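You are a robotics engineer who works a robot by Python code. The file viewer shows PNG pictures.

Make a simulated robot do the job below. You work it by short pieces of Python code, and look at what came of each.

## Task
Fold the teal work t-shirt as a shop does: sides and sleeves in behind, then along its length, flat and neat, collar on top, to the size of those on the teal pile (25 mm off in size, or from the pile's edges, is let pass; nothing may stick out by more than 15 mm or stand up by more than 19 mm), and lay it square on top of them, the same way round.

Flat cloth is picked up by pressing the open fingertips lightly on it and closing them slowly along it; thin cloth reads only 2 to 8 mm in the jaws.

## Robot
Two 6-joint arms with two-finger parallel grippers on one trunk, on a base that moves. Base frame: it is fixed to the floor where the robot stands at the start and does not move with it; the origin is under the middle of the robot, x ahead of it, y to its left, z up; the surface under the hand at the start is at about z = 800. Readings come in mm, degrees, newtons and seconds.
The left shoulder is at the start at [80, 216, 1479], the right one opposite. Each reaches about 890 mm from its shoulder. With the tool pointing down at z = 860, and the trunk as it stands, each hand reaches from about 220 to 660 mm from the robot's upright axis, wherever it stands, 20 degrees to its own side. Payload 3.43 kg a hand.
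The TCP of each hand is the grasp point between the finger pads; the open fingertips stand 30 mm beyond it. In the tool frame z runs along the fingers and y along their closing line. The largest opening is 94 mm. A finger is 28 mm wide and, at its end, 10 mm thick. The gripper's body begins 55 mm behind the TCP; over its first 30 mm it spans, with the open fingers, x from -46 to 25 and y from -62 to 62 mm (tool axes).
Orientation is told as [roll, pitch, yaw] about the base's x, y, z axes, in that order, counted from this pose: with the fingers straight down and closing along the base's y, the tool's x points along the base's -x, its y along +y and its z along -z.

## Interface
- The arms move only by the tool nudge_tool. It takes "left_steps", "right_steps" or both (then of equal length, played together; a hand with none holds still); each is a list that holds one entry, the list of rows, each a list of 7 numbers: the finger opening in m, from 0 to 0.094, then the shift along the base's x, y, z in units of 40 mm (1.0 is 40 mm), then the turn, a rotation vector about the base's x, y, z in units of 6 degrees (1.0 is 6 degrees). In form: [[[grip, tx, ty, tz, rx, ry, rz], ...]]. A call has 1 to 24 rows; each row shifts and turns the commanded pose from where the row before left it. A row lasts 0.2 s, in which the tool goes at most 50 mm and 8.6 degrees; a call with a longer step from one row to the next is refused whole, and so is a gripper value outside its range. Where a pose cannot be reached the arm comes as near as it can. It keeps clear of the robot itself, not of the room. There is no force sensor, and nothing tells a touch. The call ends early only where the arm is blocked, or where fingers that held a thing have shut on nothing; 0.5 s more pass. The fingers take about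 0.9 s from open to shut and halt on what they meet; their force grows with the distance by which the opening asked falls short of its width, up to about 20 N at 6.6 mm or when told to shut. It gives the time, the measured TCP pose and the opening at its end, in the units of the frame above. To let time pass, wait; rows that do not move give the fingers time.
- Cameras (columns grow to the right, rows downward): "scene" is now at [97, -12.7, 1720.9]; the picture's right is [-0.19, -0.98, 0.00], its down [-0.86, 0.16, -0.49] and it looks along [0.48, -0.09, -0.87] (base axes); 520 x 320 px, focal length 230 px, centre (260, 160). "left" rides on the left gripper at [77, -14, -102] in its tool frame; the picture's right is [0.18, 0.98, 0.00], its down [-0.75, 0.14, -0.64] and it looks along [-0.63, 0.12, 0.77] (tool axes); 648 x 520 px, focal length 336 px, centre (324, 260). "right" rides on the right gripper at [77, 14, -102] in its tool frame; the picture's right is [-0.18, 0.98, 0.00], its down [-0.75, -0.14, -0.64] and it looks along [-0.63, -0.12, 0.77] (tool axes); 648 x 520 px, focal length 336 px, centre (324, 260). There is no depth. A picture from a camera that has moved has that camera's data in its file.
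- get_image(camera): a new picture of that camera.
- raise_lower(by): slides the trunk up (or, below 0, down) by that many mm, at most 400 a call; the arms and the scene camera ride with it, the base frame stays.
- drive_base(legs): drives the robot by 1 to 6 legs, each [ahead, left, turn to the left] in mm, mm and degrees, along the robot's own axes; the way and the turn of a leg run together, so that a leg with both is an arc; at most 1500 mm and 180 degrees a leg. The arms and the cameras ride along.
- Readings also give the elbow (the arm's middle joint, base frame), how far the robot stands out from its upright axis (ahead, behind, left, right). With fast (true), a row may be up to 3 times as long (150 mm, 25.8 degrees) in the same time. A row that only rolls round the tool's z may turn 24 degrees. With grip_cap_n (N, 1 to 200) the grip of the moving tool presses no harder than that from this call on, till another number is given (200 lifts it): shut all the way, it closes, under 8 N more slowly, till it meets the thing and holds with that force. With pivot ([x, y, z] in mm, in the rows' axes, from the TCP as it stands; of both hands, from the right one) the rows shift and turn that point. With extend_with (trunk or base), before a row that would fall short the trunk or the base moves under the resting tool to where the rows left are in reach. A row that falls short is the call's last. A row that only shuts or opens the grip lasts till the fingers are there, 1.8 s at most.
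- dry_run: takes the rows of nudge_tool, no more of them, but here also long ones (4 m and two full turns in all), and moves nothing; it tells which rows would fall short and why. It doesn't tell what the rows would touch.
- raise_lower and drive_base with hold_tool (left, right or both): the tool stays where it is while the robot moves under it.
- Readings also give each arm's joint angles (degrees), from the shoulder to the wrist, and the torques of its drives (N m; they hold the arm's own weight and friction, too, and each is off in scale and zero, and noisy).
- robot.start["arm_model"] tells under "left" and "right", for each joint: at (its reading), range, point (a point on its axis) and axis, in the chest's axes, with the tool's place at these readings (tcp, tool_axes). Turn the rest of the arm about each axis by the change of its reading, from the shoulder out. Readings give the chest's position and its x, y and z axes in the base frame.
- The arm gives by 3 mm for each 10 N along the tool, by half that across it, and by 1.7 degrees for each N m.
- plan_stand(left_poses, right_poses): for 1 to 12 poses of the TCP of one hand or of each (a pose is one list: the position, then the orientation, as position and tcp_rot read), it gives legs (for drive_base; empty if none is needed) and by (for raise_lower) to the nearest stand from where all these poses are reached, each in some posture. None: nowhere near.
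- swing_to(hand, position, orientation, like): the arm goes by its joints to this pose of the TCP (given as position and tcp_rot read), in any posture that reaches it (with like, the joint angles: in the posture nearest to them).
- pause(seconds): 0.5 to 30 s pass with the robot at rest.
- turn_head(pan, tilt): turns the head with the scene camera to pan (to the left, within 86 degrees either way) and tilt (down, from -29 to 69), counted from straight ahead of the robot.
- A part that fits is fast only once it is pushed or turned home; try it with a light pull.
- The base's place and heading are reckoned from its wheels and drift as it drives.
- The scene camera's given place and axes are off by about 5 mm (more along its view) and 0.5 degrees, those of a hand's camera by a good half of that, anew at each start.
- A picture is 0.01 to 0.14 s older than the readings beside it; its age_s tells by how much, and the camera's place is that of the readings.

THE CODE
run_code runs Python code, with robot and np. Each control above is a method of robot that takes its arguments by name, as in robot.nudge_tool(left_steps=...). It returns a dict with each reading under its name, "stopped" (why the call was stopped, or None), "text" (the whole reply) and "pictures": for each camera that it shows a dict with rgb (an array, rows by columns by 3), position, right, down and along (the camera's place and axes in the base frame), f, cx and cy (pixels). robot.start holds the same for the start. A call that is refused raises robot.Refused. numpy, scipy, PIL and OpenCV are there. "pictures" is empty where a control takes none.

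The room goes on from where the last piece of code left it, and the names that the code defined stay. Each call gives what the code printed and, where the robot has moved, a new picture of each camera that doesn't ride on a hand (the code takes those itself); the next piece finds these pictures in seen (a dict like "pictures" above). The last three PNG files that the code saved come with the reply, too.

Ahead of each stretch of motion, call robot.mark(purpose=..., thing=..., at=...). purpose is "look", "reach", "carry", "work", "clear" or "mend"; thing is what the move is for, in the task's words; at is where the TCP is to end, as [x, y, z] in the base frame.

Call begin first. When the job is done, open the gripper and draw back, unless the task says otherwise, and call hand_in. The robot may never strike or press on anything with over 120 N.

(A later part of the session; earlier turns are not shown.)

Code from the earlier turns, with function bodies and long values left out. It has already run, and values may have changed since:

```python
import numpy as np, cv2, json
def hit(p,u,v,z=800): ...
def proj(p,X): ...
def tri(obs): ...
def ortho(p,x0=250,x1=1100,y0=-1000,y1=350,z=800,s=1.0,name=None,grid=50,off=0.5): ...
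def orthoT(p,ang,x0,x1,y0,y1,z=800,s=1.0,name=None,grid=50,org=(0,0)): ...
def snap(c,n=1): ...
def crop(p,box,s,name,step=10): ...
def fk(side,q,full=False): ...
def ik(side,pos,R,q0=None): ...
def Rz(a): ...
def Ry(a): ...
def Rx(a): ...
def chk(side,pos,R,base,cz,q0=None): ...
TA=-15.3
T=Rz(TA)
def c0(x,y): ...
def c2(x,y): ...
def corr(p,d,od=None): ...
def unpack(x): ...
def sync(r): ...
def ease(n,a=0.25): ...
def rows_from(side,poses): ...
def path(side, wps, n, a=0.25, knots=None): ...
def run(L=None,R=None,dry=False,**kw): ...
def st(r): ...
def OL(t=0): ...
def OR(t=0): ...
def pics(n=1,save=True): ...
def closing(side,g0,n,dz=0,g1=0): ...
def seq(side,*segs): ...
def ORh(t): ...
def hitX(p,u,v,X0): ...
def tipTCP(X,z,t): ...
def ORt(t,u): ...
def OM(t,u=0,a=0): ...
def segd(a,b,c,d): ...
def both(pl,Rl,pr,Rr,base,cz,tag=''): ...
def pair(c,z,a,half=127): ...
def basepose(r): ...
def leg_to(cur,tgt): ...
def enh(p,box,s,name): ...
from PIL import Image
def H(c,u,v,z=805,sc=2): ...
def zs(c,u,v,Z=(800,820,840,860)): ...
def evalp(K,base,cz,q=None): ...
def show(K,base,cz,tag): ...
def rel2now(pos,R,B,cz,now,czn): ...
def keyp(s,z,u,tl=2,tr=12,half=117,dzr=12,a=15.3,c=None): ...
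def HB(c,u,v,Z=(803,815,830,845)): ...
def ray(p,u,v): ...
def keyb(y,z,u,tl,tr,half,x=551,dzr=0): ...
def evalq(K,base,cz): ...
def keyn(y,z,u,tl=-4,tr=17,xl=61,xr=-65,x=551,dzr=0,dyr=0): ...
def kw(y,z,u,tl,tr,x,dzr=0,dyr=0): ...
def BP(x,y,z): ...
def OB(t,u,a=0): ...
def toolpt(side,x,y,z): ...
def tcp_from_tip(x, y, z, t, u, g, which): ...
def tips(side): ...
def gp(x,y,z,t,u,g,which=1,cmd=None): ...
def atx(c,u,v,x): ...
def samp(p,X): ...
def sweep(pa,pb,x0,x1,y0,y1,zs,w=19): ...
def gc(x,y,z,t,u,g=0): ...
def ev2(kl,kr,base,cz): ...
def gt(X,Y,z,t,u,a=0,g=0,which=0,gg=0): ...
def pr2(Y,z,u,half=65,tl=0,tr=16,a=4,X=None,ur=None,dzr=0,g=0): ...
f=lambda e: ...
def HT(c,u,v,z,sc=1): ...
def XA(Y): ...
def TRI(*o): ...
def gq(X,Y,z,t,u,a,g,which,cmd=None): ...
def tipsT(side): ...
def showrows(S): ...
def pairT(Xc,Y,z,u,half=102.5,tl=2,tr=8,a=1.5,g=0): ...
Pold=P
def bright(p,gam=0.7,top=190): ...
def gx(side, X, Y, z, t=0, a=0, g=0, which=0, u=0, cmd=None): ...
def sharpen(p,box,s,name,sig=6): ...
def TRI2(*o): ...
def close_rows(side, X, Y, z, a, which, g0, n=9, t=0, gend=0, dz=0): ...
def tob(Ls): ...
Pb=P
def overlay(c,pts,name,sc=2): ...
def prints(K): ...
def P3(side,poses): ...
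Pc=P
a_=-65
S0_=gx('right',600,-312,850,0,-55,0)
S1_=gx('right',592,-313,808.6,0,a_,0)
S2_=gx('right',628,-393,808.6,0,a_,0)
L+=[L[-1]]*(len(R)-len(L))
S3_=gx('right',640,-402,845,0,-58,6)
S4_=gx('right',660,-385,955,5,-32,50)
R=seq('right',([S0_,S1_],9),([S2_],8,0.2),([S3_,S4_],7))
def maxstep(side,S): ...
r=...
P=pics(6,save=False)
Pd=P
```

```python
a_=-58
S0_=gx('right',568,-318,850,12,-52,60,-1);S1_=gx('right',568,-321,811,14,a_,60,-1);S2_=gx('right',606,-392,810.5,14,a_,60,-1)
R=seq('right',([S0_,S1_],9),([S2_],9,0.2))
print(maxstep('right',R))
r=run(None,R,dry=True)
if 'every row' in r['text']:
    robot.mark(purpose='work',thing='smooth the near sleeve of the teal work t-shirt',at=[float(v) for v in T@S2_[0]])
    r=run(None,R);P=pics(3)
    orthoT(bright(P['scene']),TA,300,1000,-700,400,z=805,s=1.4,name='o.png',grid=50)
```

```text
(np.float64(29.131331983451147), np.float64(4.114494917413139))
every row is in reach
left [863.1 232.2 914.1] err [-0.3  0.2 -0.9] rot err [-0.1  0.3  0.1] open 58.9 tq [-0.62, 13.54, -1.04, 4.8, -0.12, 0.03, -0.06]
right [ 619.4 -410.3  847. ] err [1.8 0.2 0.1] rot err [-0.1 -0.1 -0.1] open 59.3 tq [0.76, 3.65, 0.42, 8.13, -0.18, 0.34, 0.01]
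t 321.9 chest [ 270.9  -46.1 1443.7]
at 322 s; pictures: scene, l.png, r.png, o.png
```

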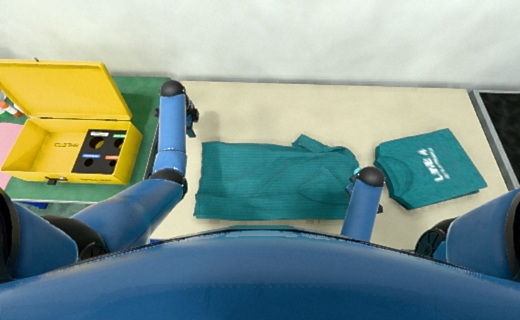

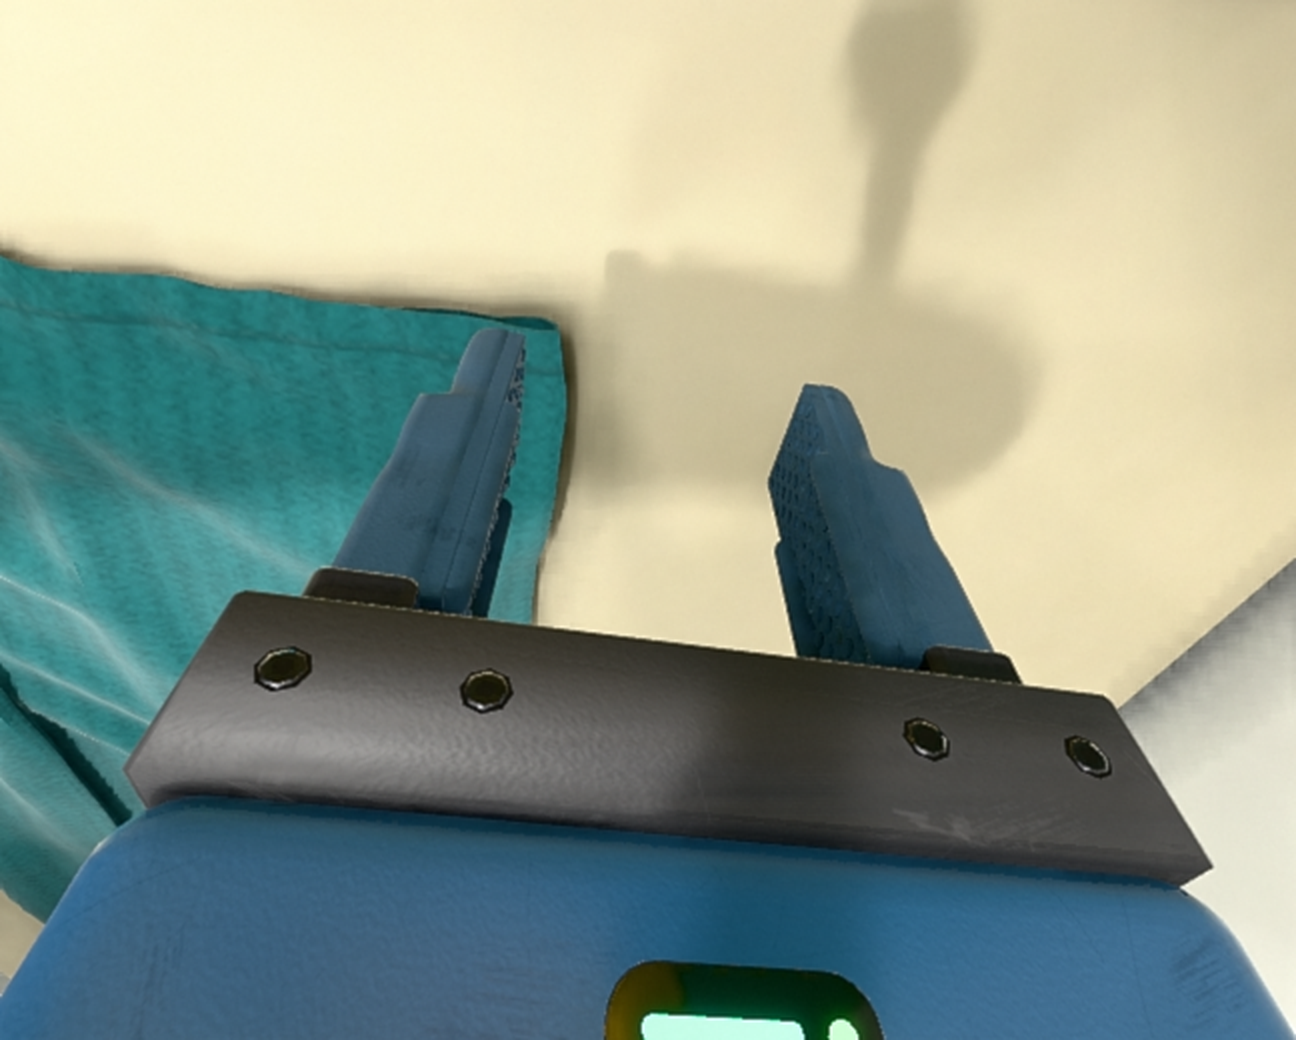

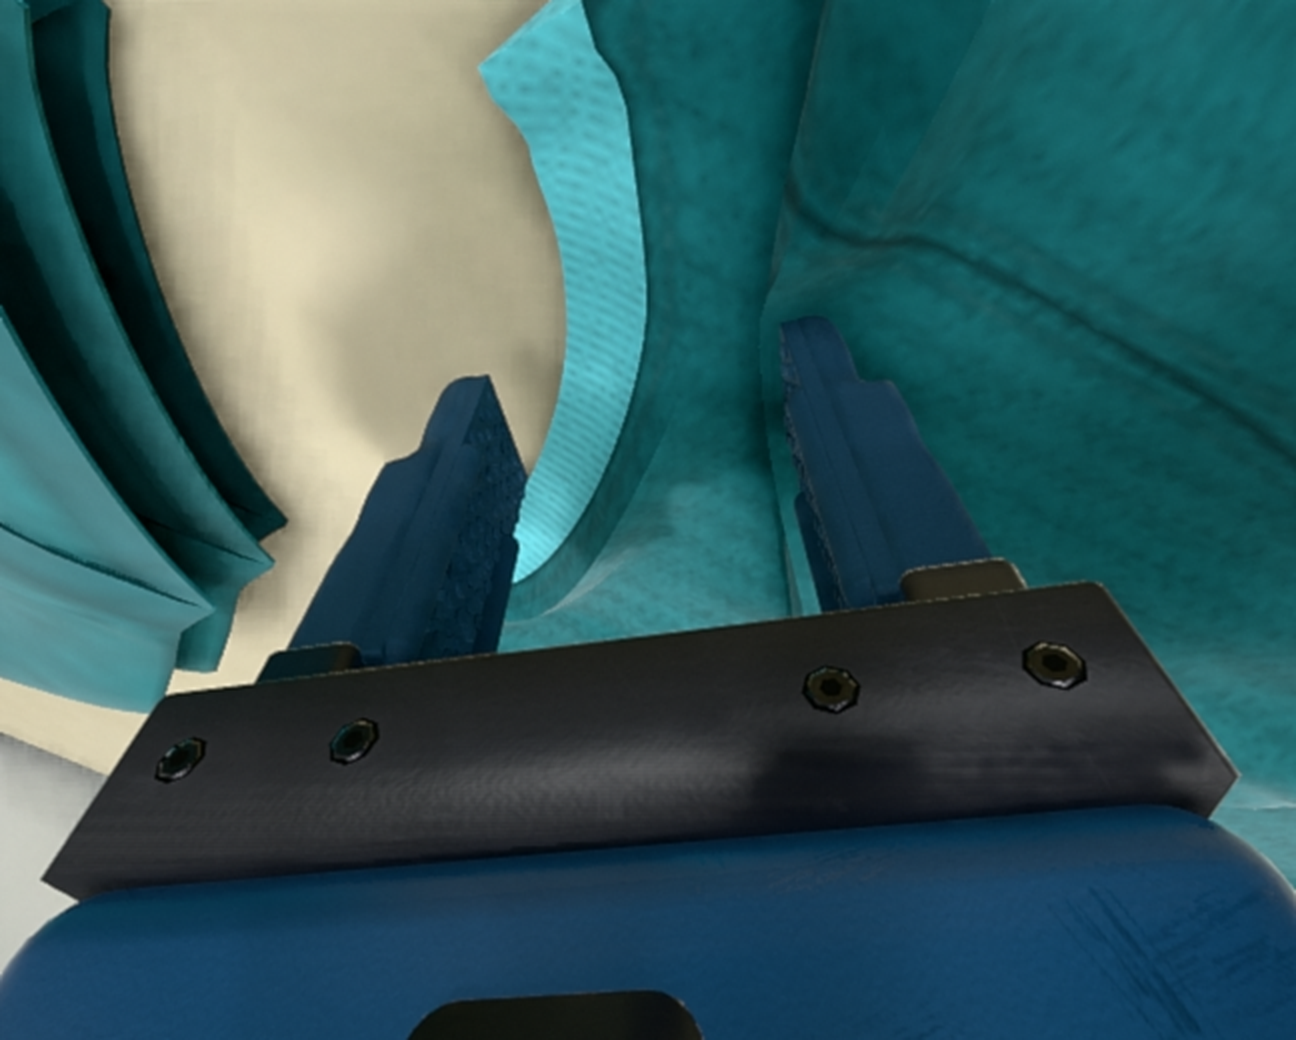

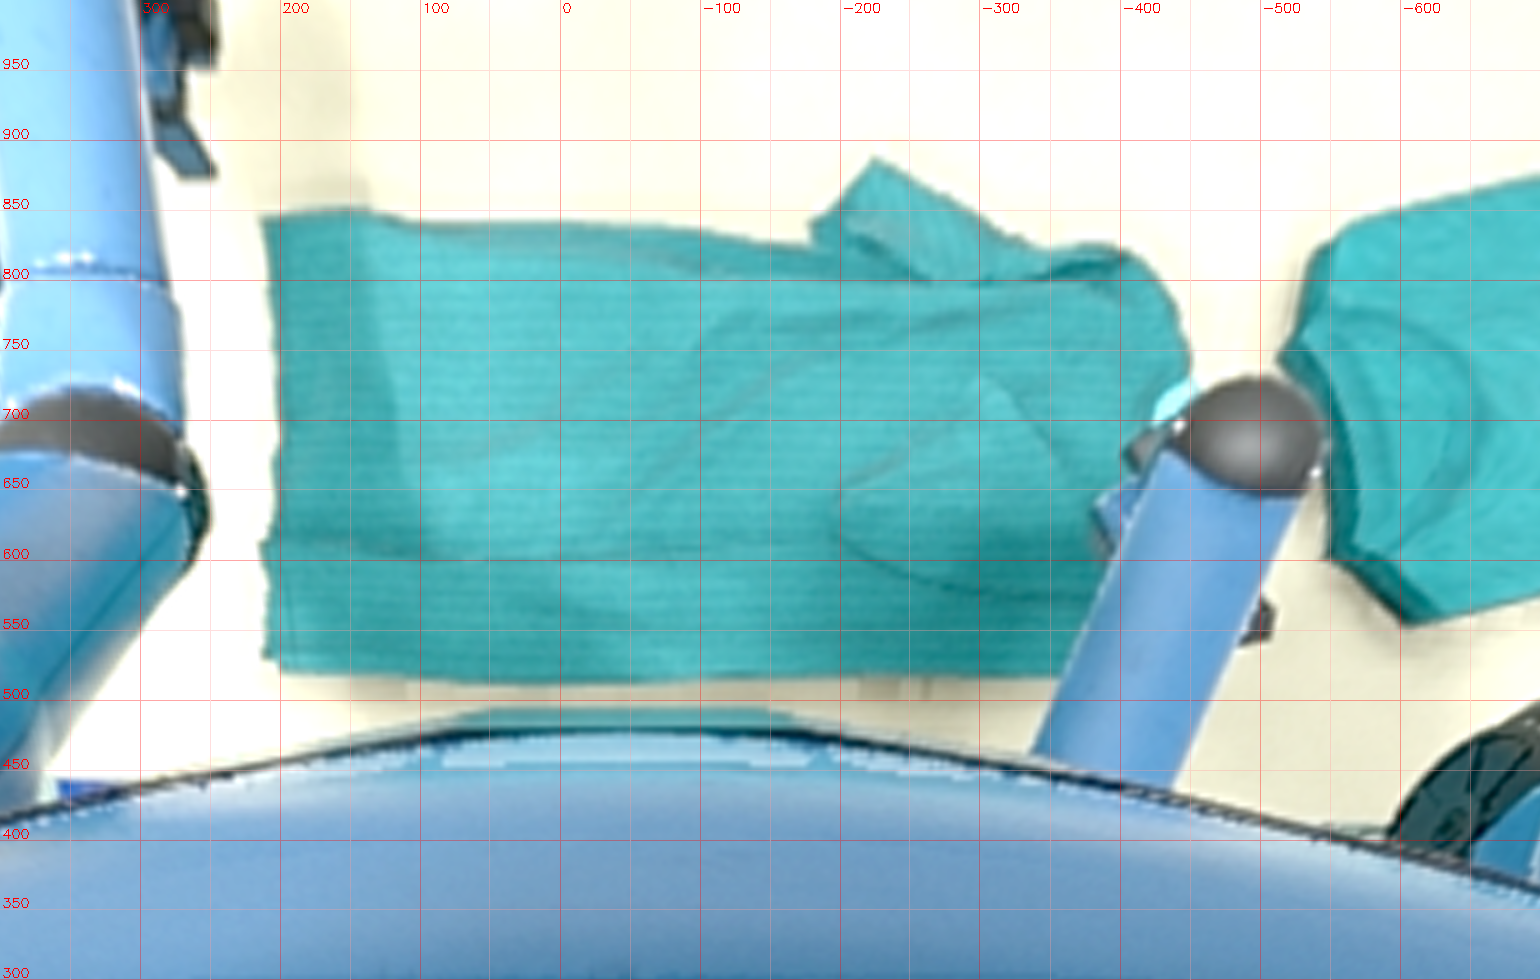

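```python
U1=gx('right',618,-405,860,12,-58,60,-1);U2=gx('right',650,-400,940,8,-55,60)
R=seq('right',([U1,U2],6))
robot.mark(purpose='reach',thing='far sleeve of the teal work t-shirt',at=[float(v) for v in T@np.array([880,-235,832.])])
r=run(None,R);Pe=pics(3,save=False)
Image.fromarray(bright(Pe['right'],0.8,210)['rgb']).resize((1296,1040),Image.LANCZOS).save('r0.png')
H1=gx('right',800,-330,945,8,-15,60);H2=gx('right',885,-265,900,8,20,60)
R=seq('right',([H1,H2],15));print(maxstep('right',R))
r=run(None,R,dry=True)
if 'every row' in r['text']:
    r=run(None,R);P=pics(5,save=False)
    Image.fromarray(bright(P['right'],0.8,210)['rgb']).resize((1296,1040),Image.LANCZOS).save('r.png')
    orthoT(bright(P['scene']),TA,300,1000,-700,400,z=805,s=1.4,name='o.png',grid=50)
```

```text
left [863.2 232.1 914.1] err [-0.3  0.1 -0.9] rot err [-0.1  0.3  0.1] open 58.9 tq [-0.7, 13.04, -0.69, 4.89, -0.08, 0.08, -0.02]
right [ 649.2 -396.5  970. ] err [1.6 0.  0.3] rot err [-0.2  0.   0.1] open 59.3 tq [0.63, 6.2, 0.49, 7.33, 0.04, 0.25, 0.05]
t 323.6 chest [ 271.   -46.  1443.7]
(np.float64(24.988317714011444), np.float64(7.521933435528389))
every row is in reach
left [863.2 232.2 914. ] err [-0.2  0.2 -1. ] rot err [-0.1  0.3  0.1] open 58.9 tq [-1.13, 13.72, -1.07, 4.68, -0.17, 0.06, -0.07]
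right [ 882.7 -266.5  929.6] err [ 1.6 -0.1 -0.1] rot err [ 0.1 -0.3 -0. ] open 59.3 tq [0.81, 16.25, 0.31, 8.13, 0.15, 0.24, 0.03]
t 327.1 chest [ 271.   -46.  1443.7]
at 327 s; pictures: scene, r0.png, r.png, o.png
```

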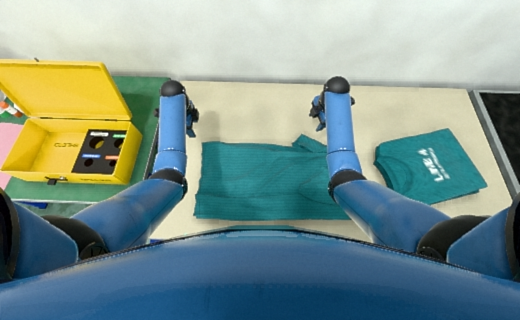

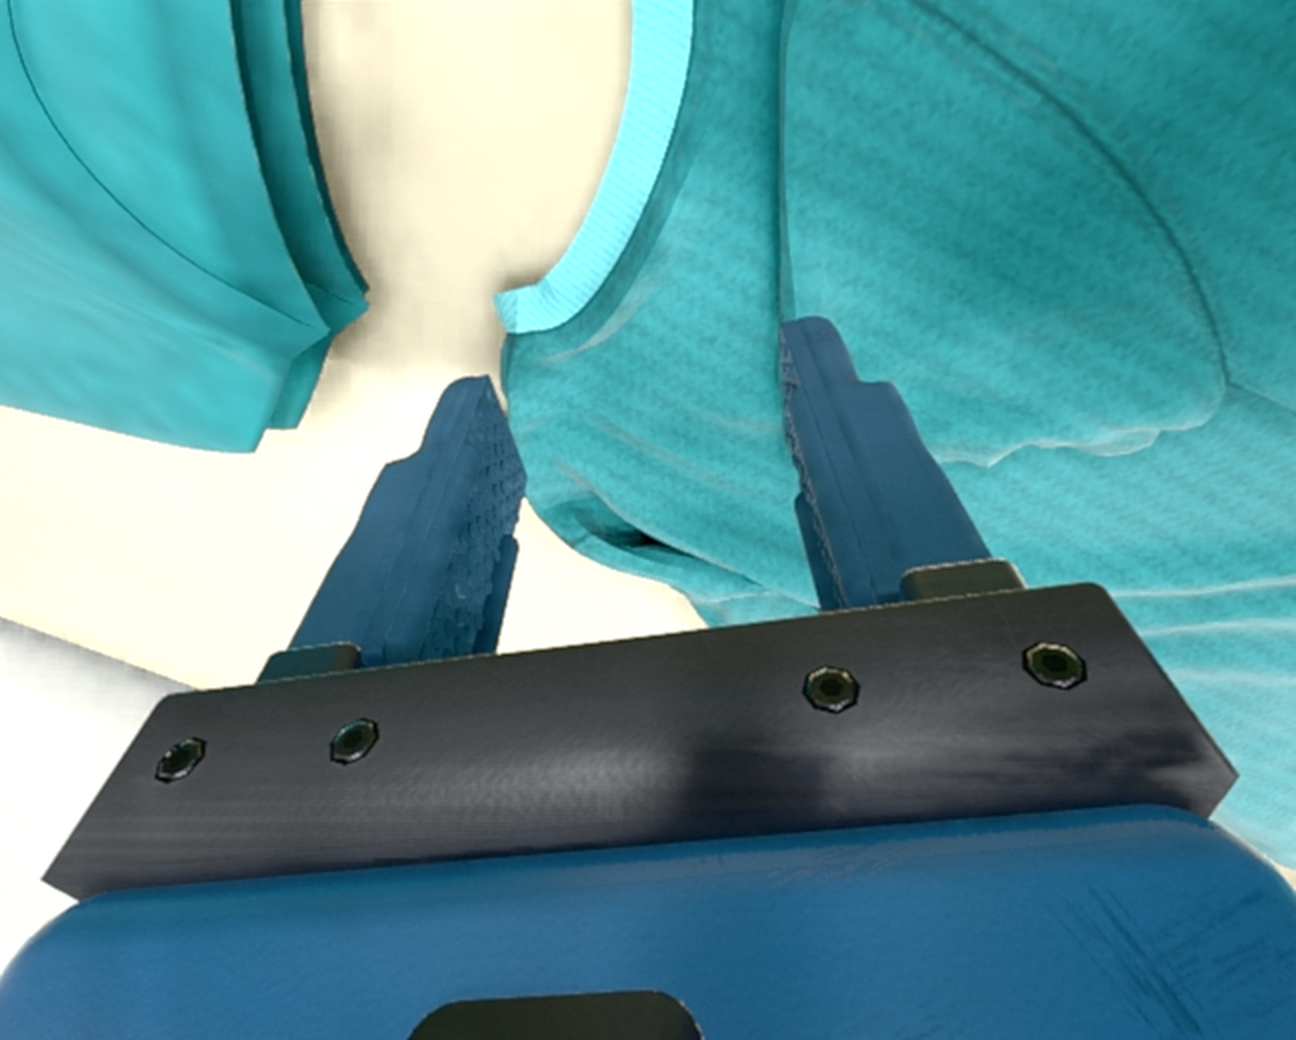

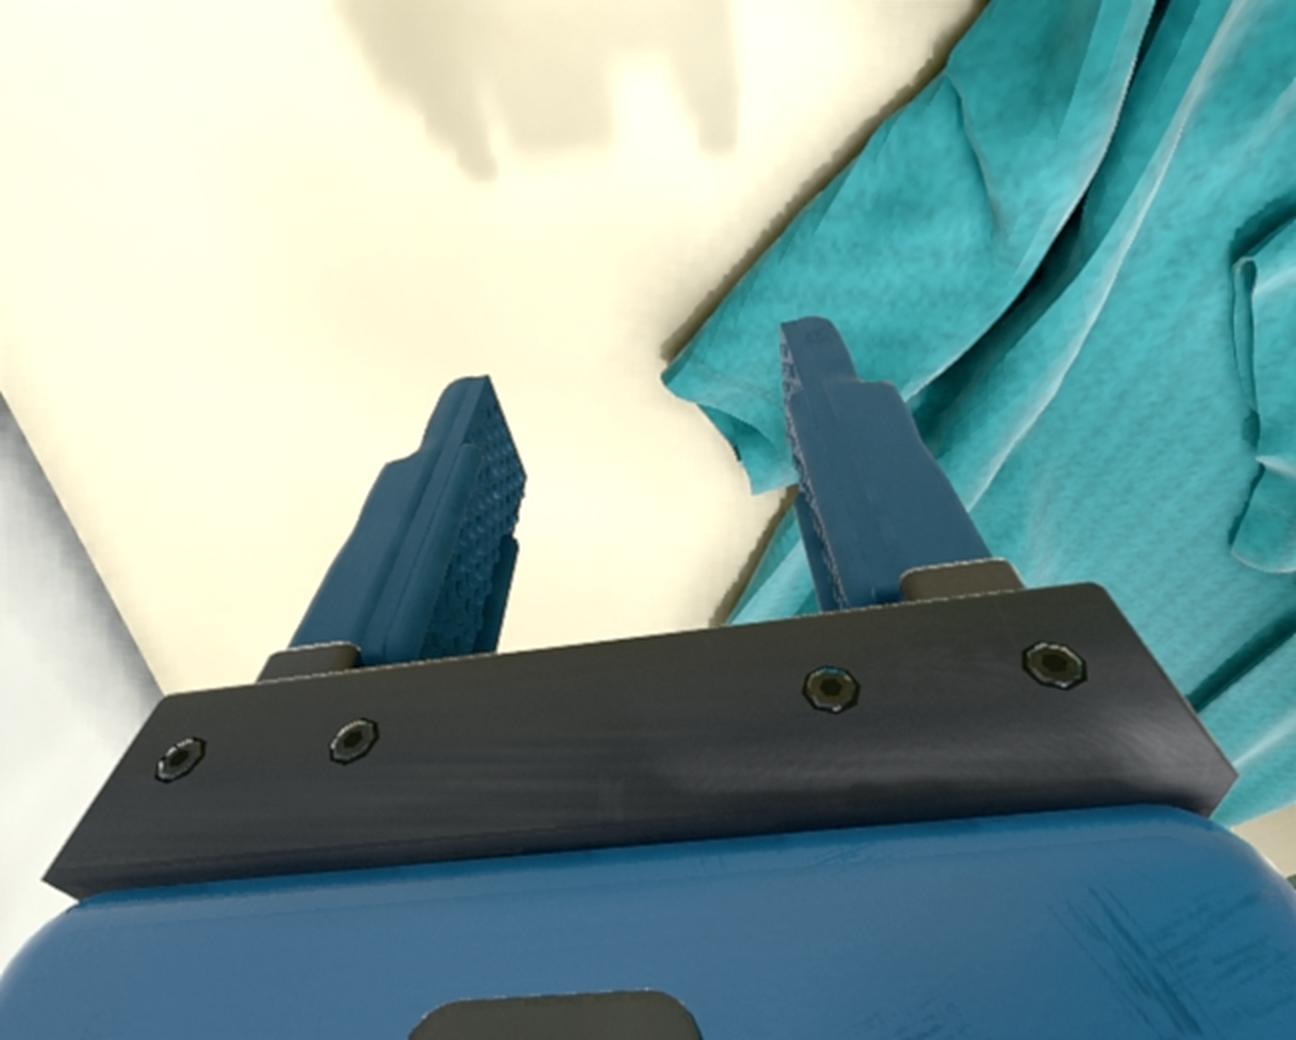

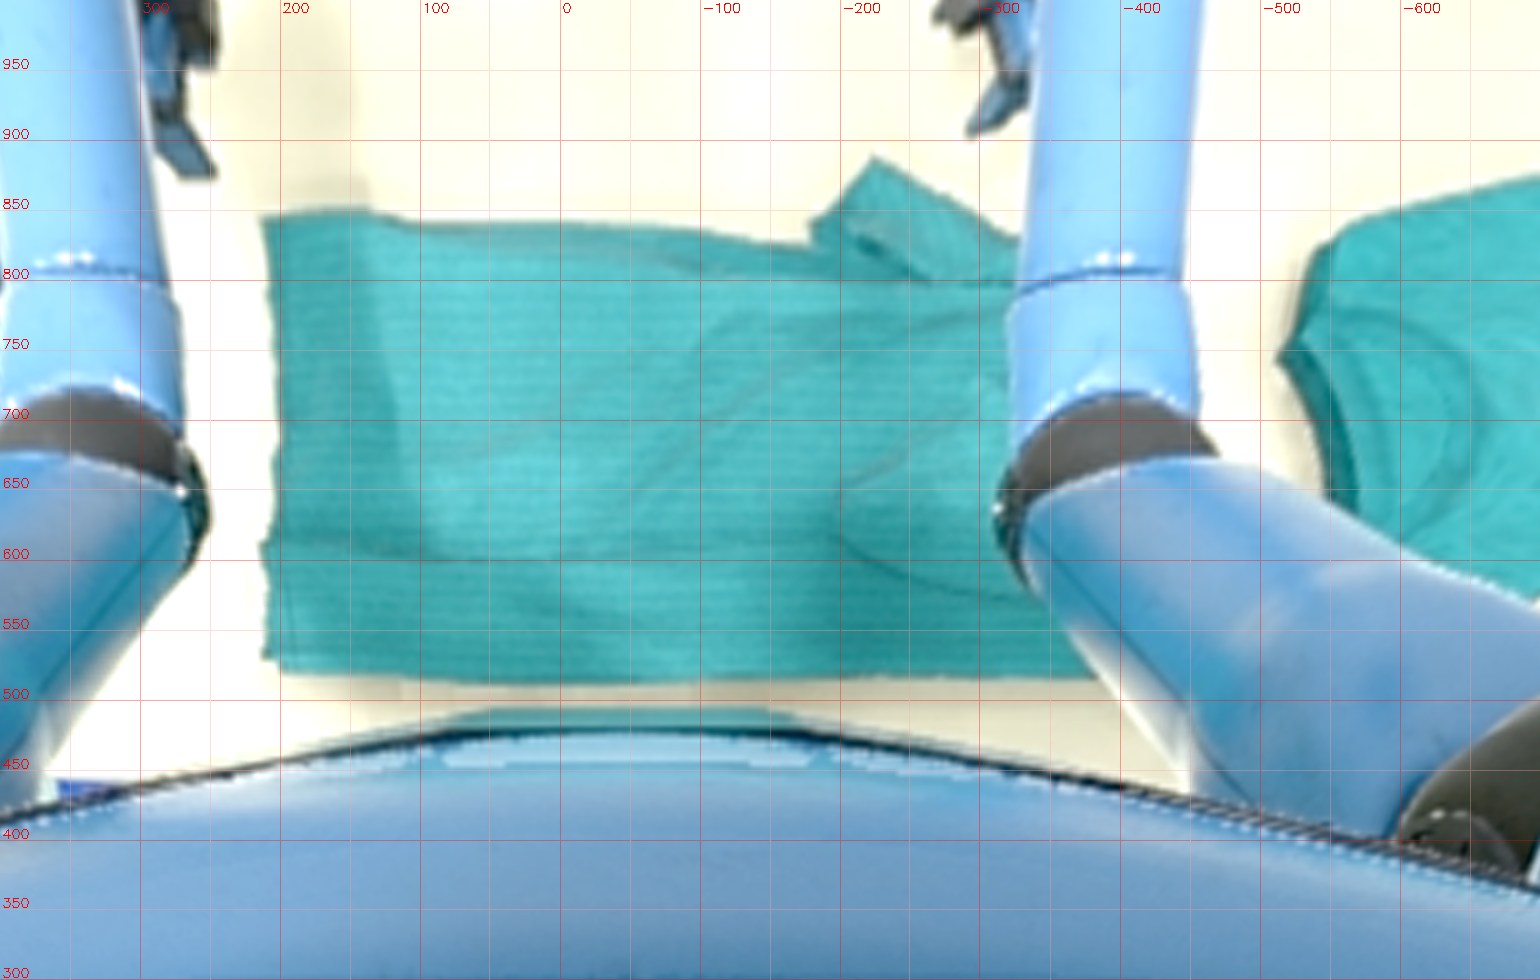

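```python
enh(Pc['right'],(240,160,360,310),8,'c1.png')
enh(Pb['right'],(30,130,190,290),7,'c2.png')
orthoT(bright(P['right'],0.8,210),TA,700,940,-400,-120,z=816,s=4,name='or.png',grid=50)
print('corner',TRI2((Pb['right'],262/2,528/2),(Pc['right'],603/2,558/2),(Pold['left'],1052/2,473/2)))
print('fold tip',TRI2((Pb['right'],125/2,510/2),(P['right'],663/2,378/2),(Pold['left'],947/2,541/2)))
print('lower',TRI2((Pb['right'],272/2,555/2),(P['right'],752/2,493/2),(Pc['right'],610/2,579/2)))
```

```text
corner (array([ 831., -200.,  819.]), np.float64(2.0))
fold tip (array([ 887., -222.,  816.]), np.float64(2.3))
lower (array([ 842., -176.,  810.]), np.float64(0.4))
at 327 s; pictures: c1.png, c2.png, or.png
```

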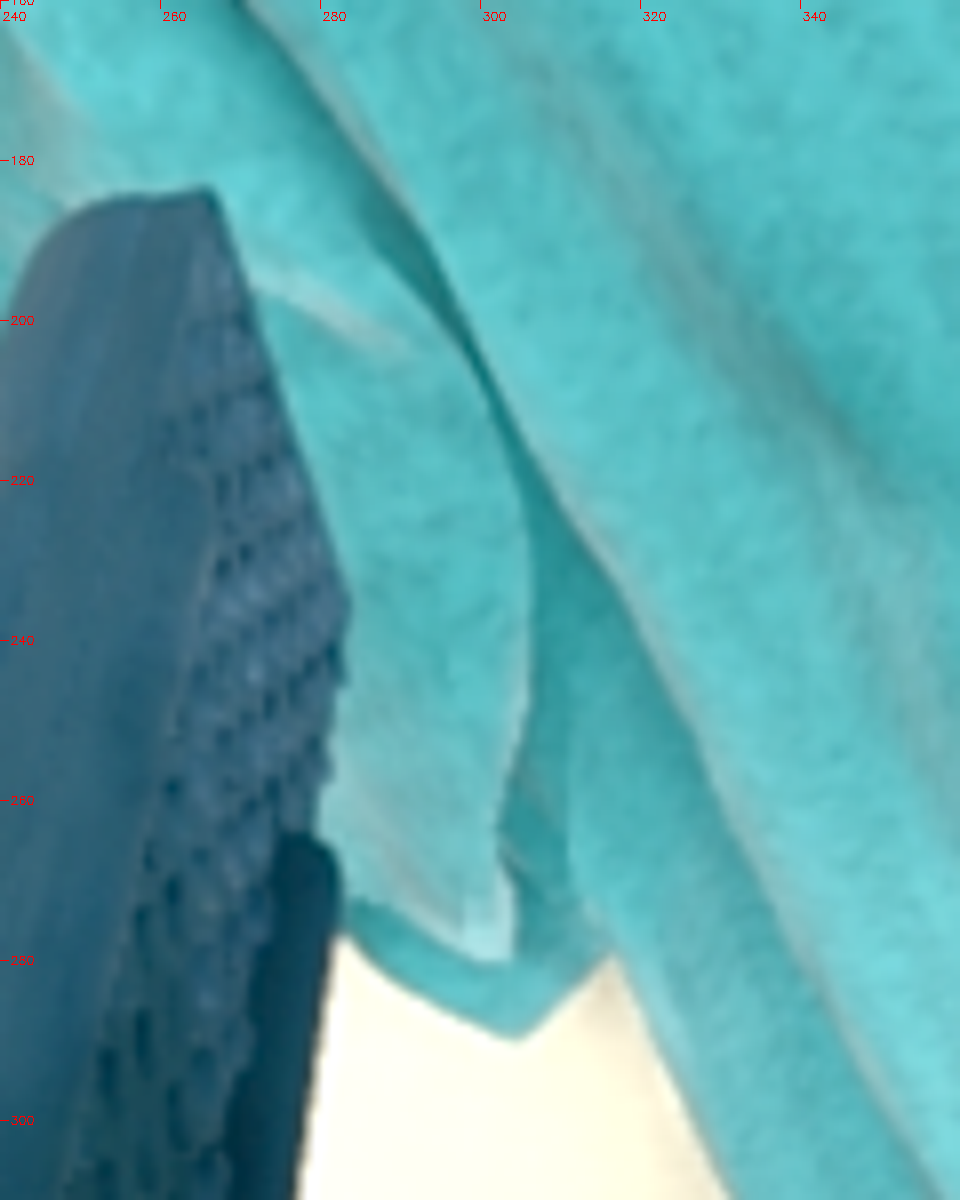

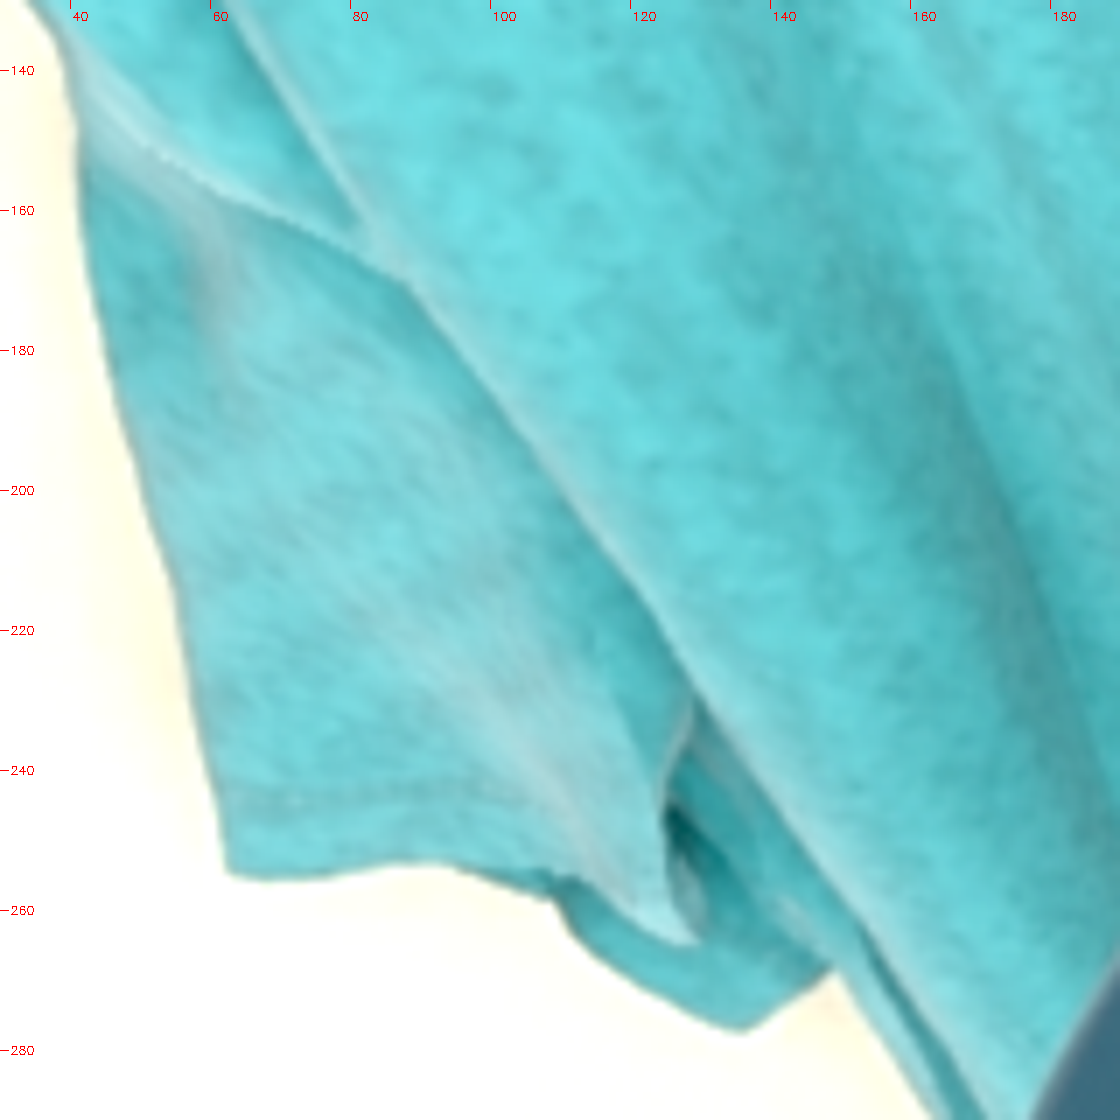

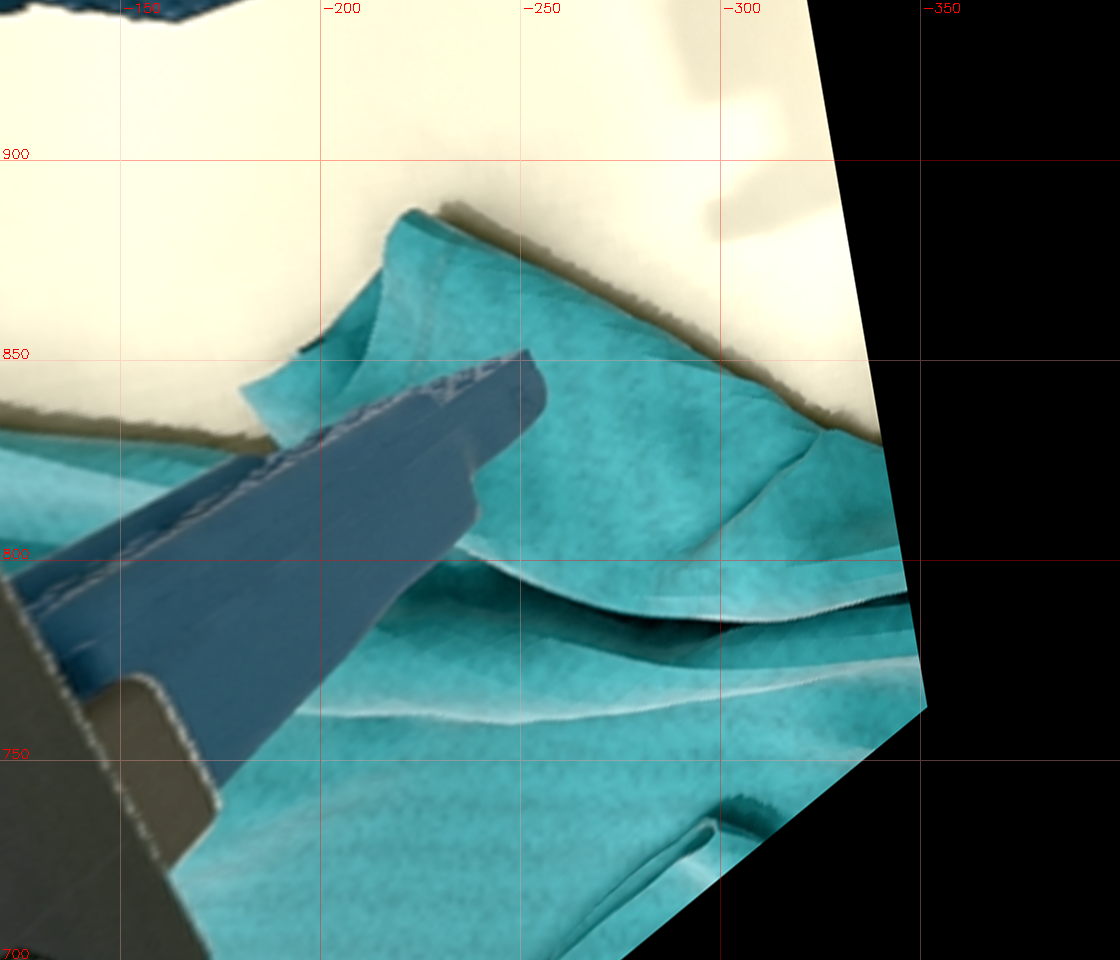

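```python
preR=gx('right',860,-244,842,0,-28,38,1);dnR=gx('right',860,-244,804.8,-3,-28,38,1)
R=seq('right',([preR],8));print(maxstep('right',R))
cr=[gx('right',860,-244,804.6,-3,-28,g,1) for g in np.linspace(38,3,10)[1:]];cr.append((cr[-1][0],cr[-1][1],0))
r=run(None,seq('right',([preR],8),([dnR],5))+tob(cr),dry=True)
if 'every row' in r['text']:
    r=run(None,R);P=pics(3,save=False)
    pr=prints(dnR)
    overlay('right',pr+[[p+np.array([0,0,12.]) for p in q] for q in pr],'r.png')
```

```text
(np.float64(12.633435023727762), np.float64(8.103859090349172))
every row is in reach
left [863.2 232.1 914. ] err [-0.2  0.1 -1. ] rot err [-0.1  0.3  0.1] open 58.9 tq [-0.74, 13.77, -0.95, 4.91, -0.17, 0.01, -0.07]
right [ 845.1 -234.8  872. ] err [1.9 0.3 0. ] rot err [-0.3 -0.2 -0.2] open 38.7 tq [1.03, 15.51, 0.46, 7.5, 0.03, 0.09, -0.04]
t 329.1 chest [ 271.1  -46.1 1443.7]
at 329 s; pictures: scene, r.png
```

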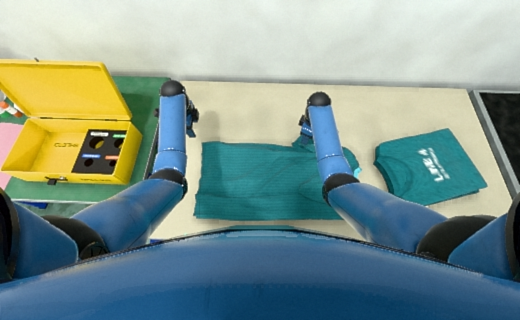

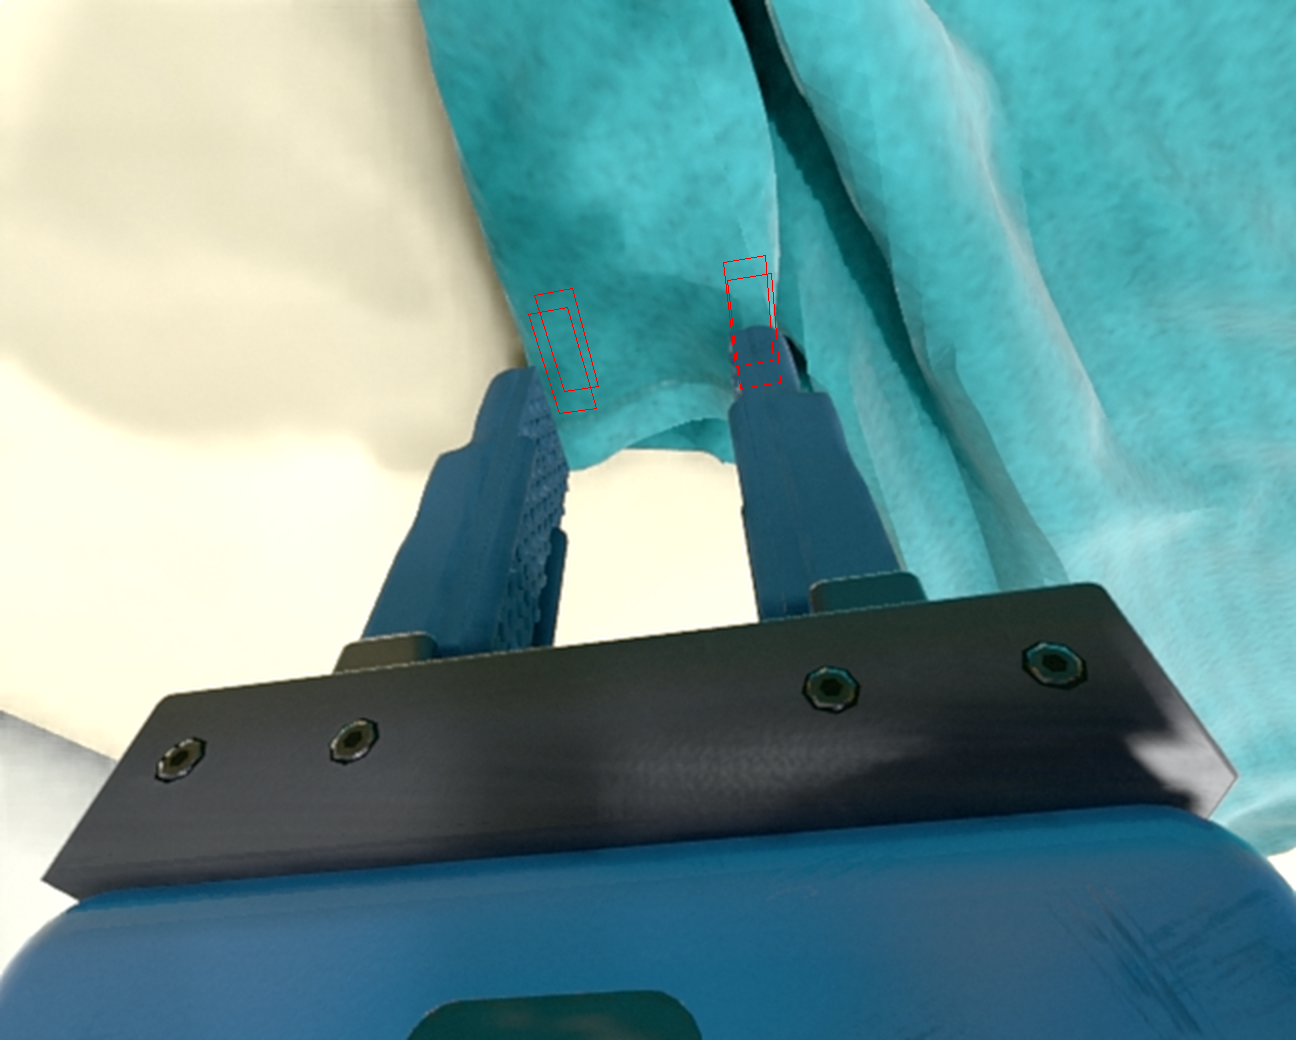

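```python
dnR=gx('right',857.5,-243,804.8,-3,-28,38,1)
cr=[gx('right',857.5,-243,804.6,-3,-28,g,1) for g in np.linspace(38,3,10)[1:]];cr.append((cr[-1][0],cr[-1][1],0))
R=seq('right',([dnR],5))+tob(cr);R+=[R[-1]]*2
r=run(None,R);P=pics(3,save=False)
overlay('right',[],'r.png')
def gx2(side,X,Y,z,t=0,a=0,t2=0,g=0):
    Rm=Ry(-t2)@gx(side,0,0,0,t,a)[1];return (np.array([X,Y,z],float)-Rm[:,2]*30,Rm,g)
WR=[gx2('right',875,-245,840,0,-30,8),gx2('right',925,-258,858,0,-36,18),gx2('right',975,-268,845,0,-42,30)]
R=seq('right',(WR,12));r=run(None,R,dry=True)
```

```text
left [862.8 232.4 914.3] err [-0.7  0.4 -0.7] rot err [-0.1  0.3  0.1] open 58.9 tq [-0.91, 13.23, -1.24, 4.4, -0.13, 0.03, 0.02]
right [ 858.9 -242.3  836. ] err [1.3 0.8 1.4] rot err [-0.1 -0.1 -0.2] open 4.5 tq [1.12, 16.88, 0.48, 6.71, -0.22, 0.5, 0.03]
t 332.8 chest [ 270.1  -45.7 1443.7]
every row is in reach
at 333 s; pictures: scene, r.png
```

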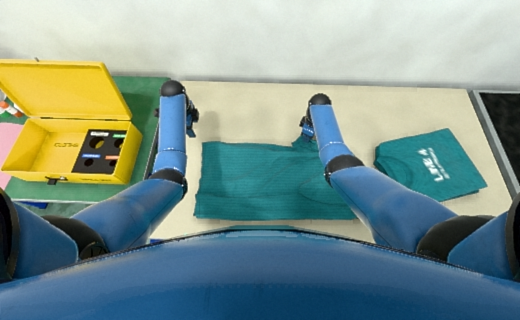

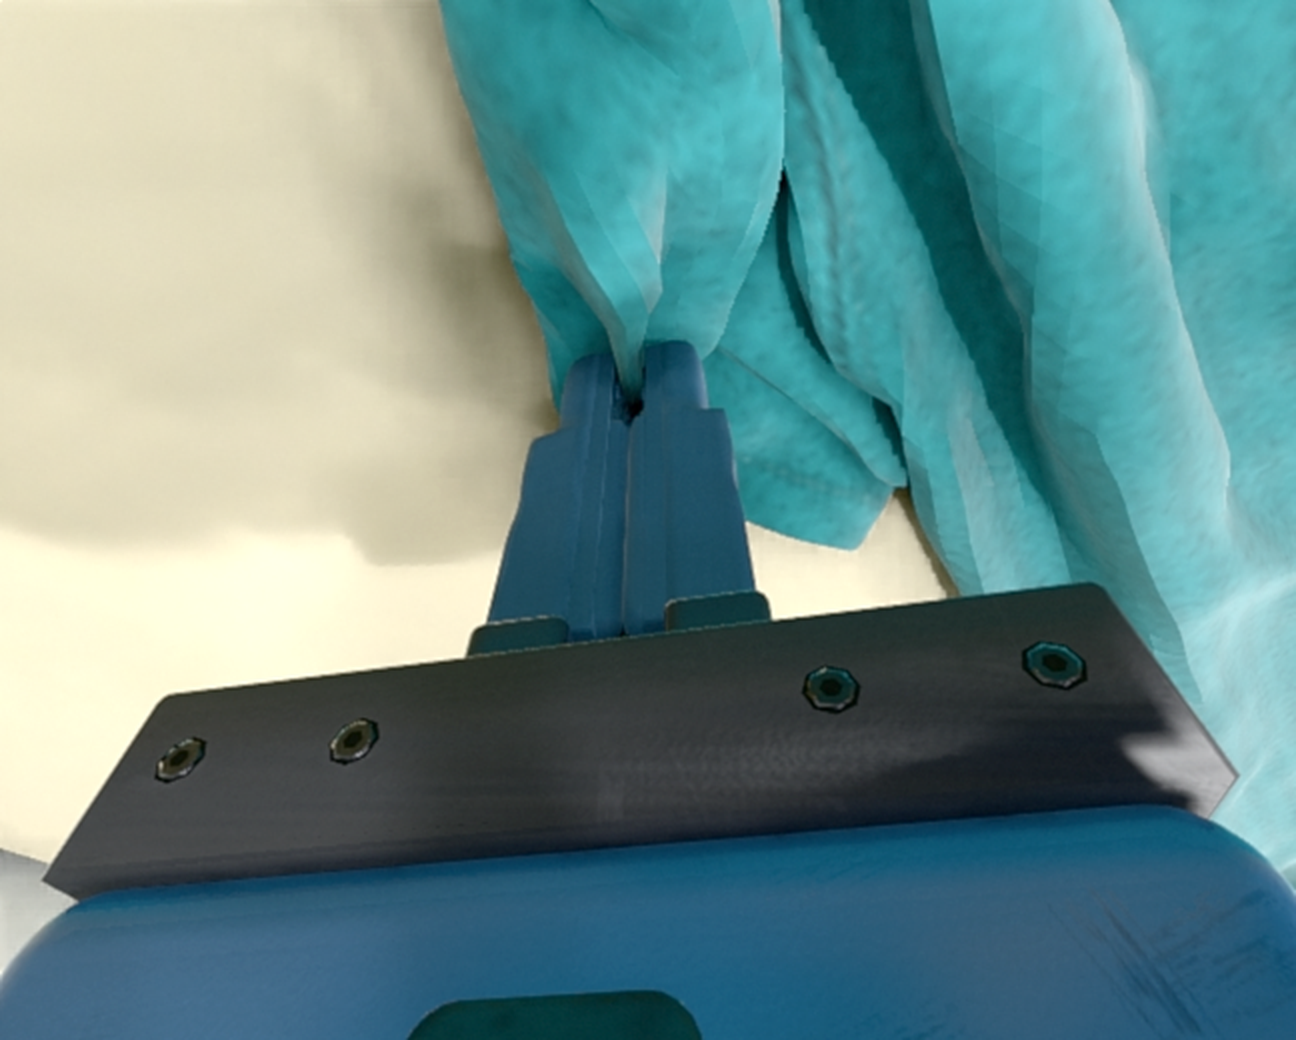

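```python
robot.mark(purpose='mend',thing='far side and sleeve of the teal work t-shirt',at=[float(v) for v in T@WR[-1][0]])
r=run(None,R);P=pics(3)
orthoT(bright(P['scene']),TA,400,1100,-700,400,z=805,s=1.4,name='o.png',grid=50)
```

```text
left [863.1 232.2 914. ] err [-0.3  0.2 -1. ] rot err [-0.1  0.3  0.1] open 58.9 tq [-1.3, 13.59, -1.24, 4.61, -0.12, 0.07, -0.01]
right [ 961.6 -267.7  870.6] err [ 1.6  0.3 -0.4] rot err [-0.2  0.2  0. ] open 4.5 tq [0.99, 18.93, 0.39, 8.25, 0.06, 1.0, -0.04]
t 335.7 chest [ 270.9  -45.9 1443.7]
at 336 s; pictures: scene, l.png, r.png, o.png
```

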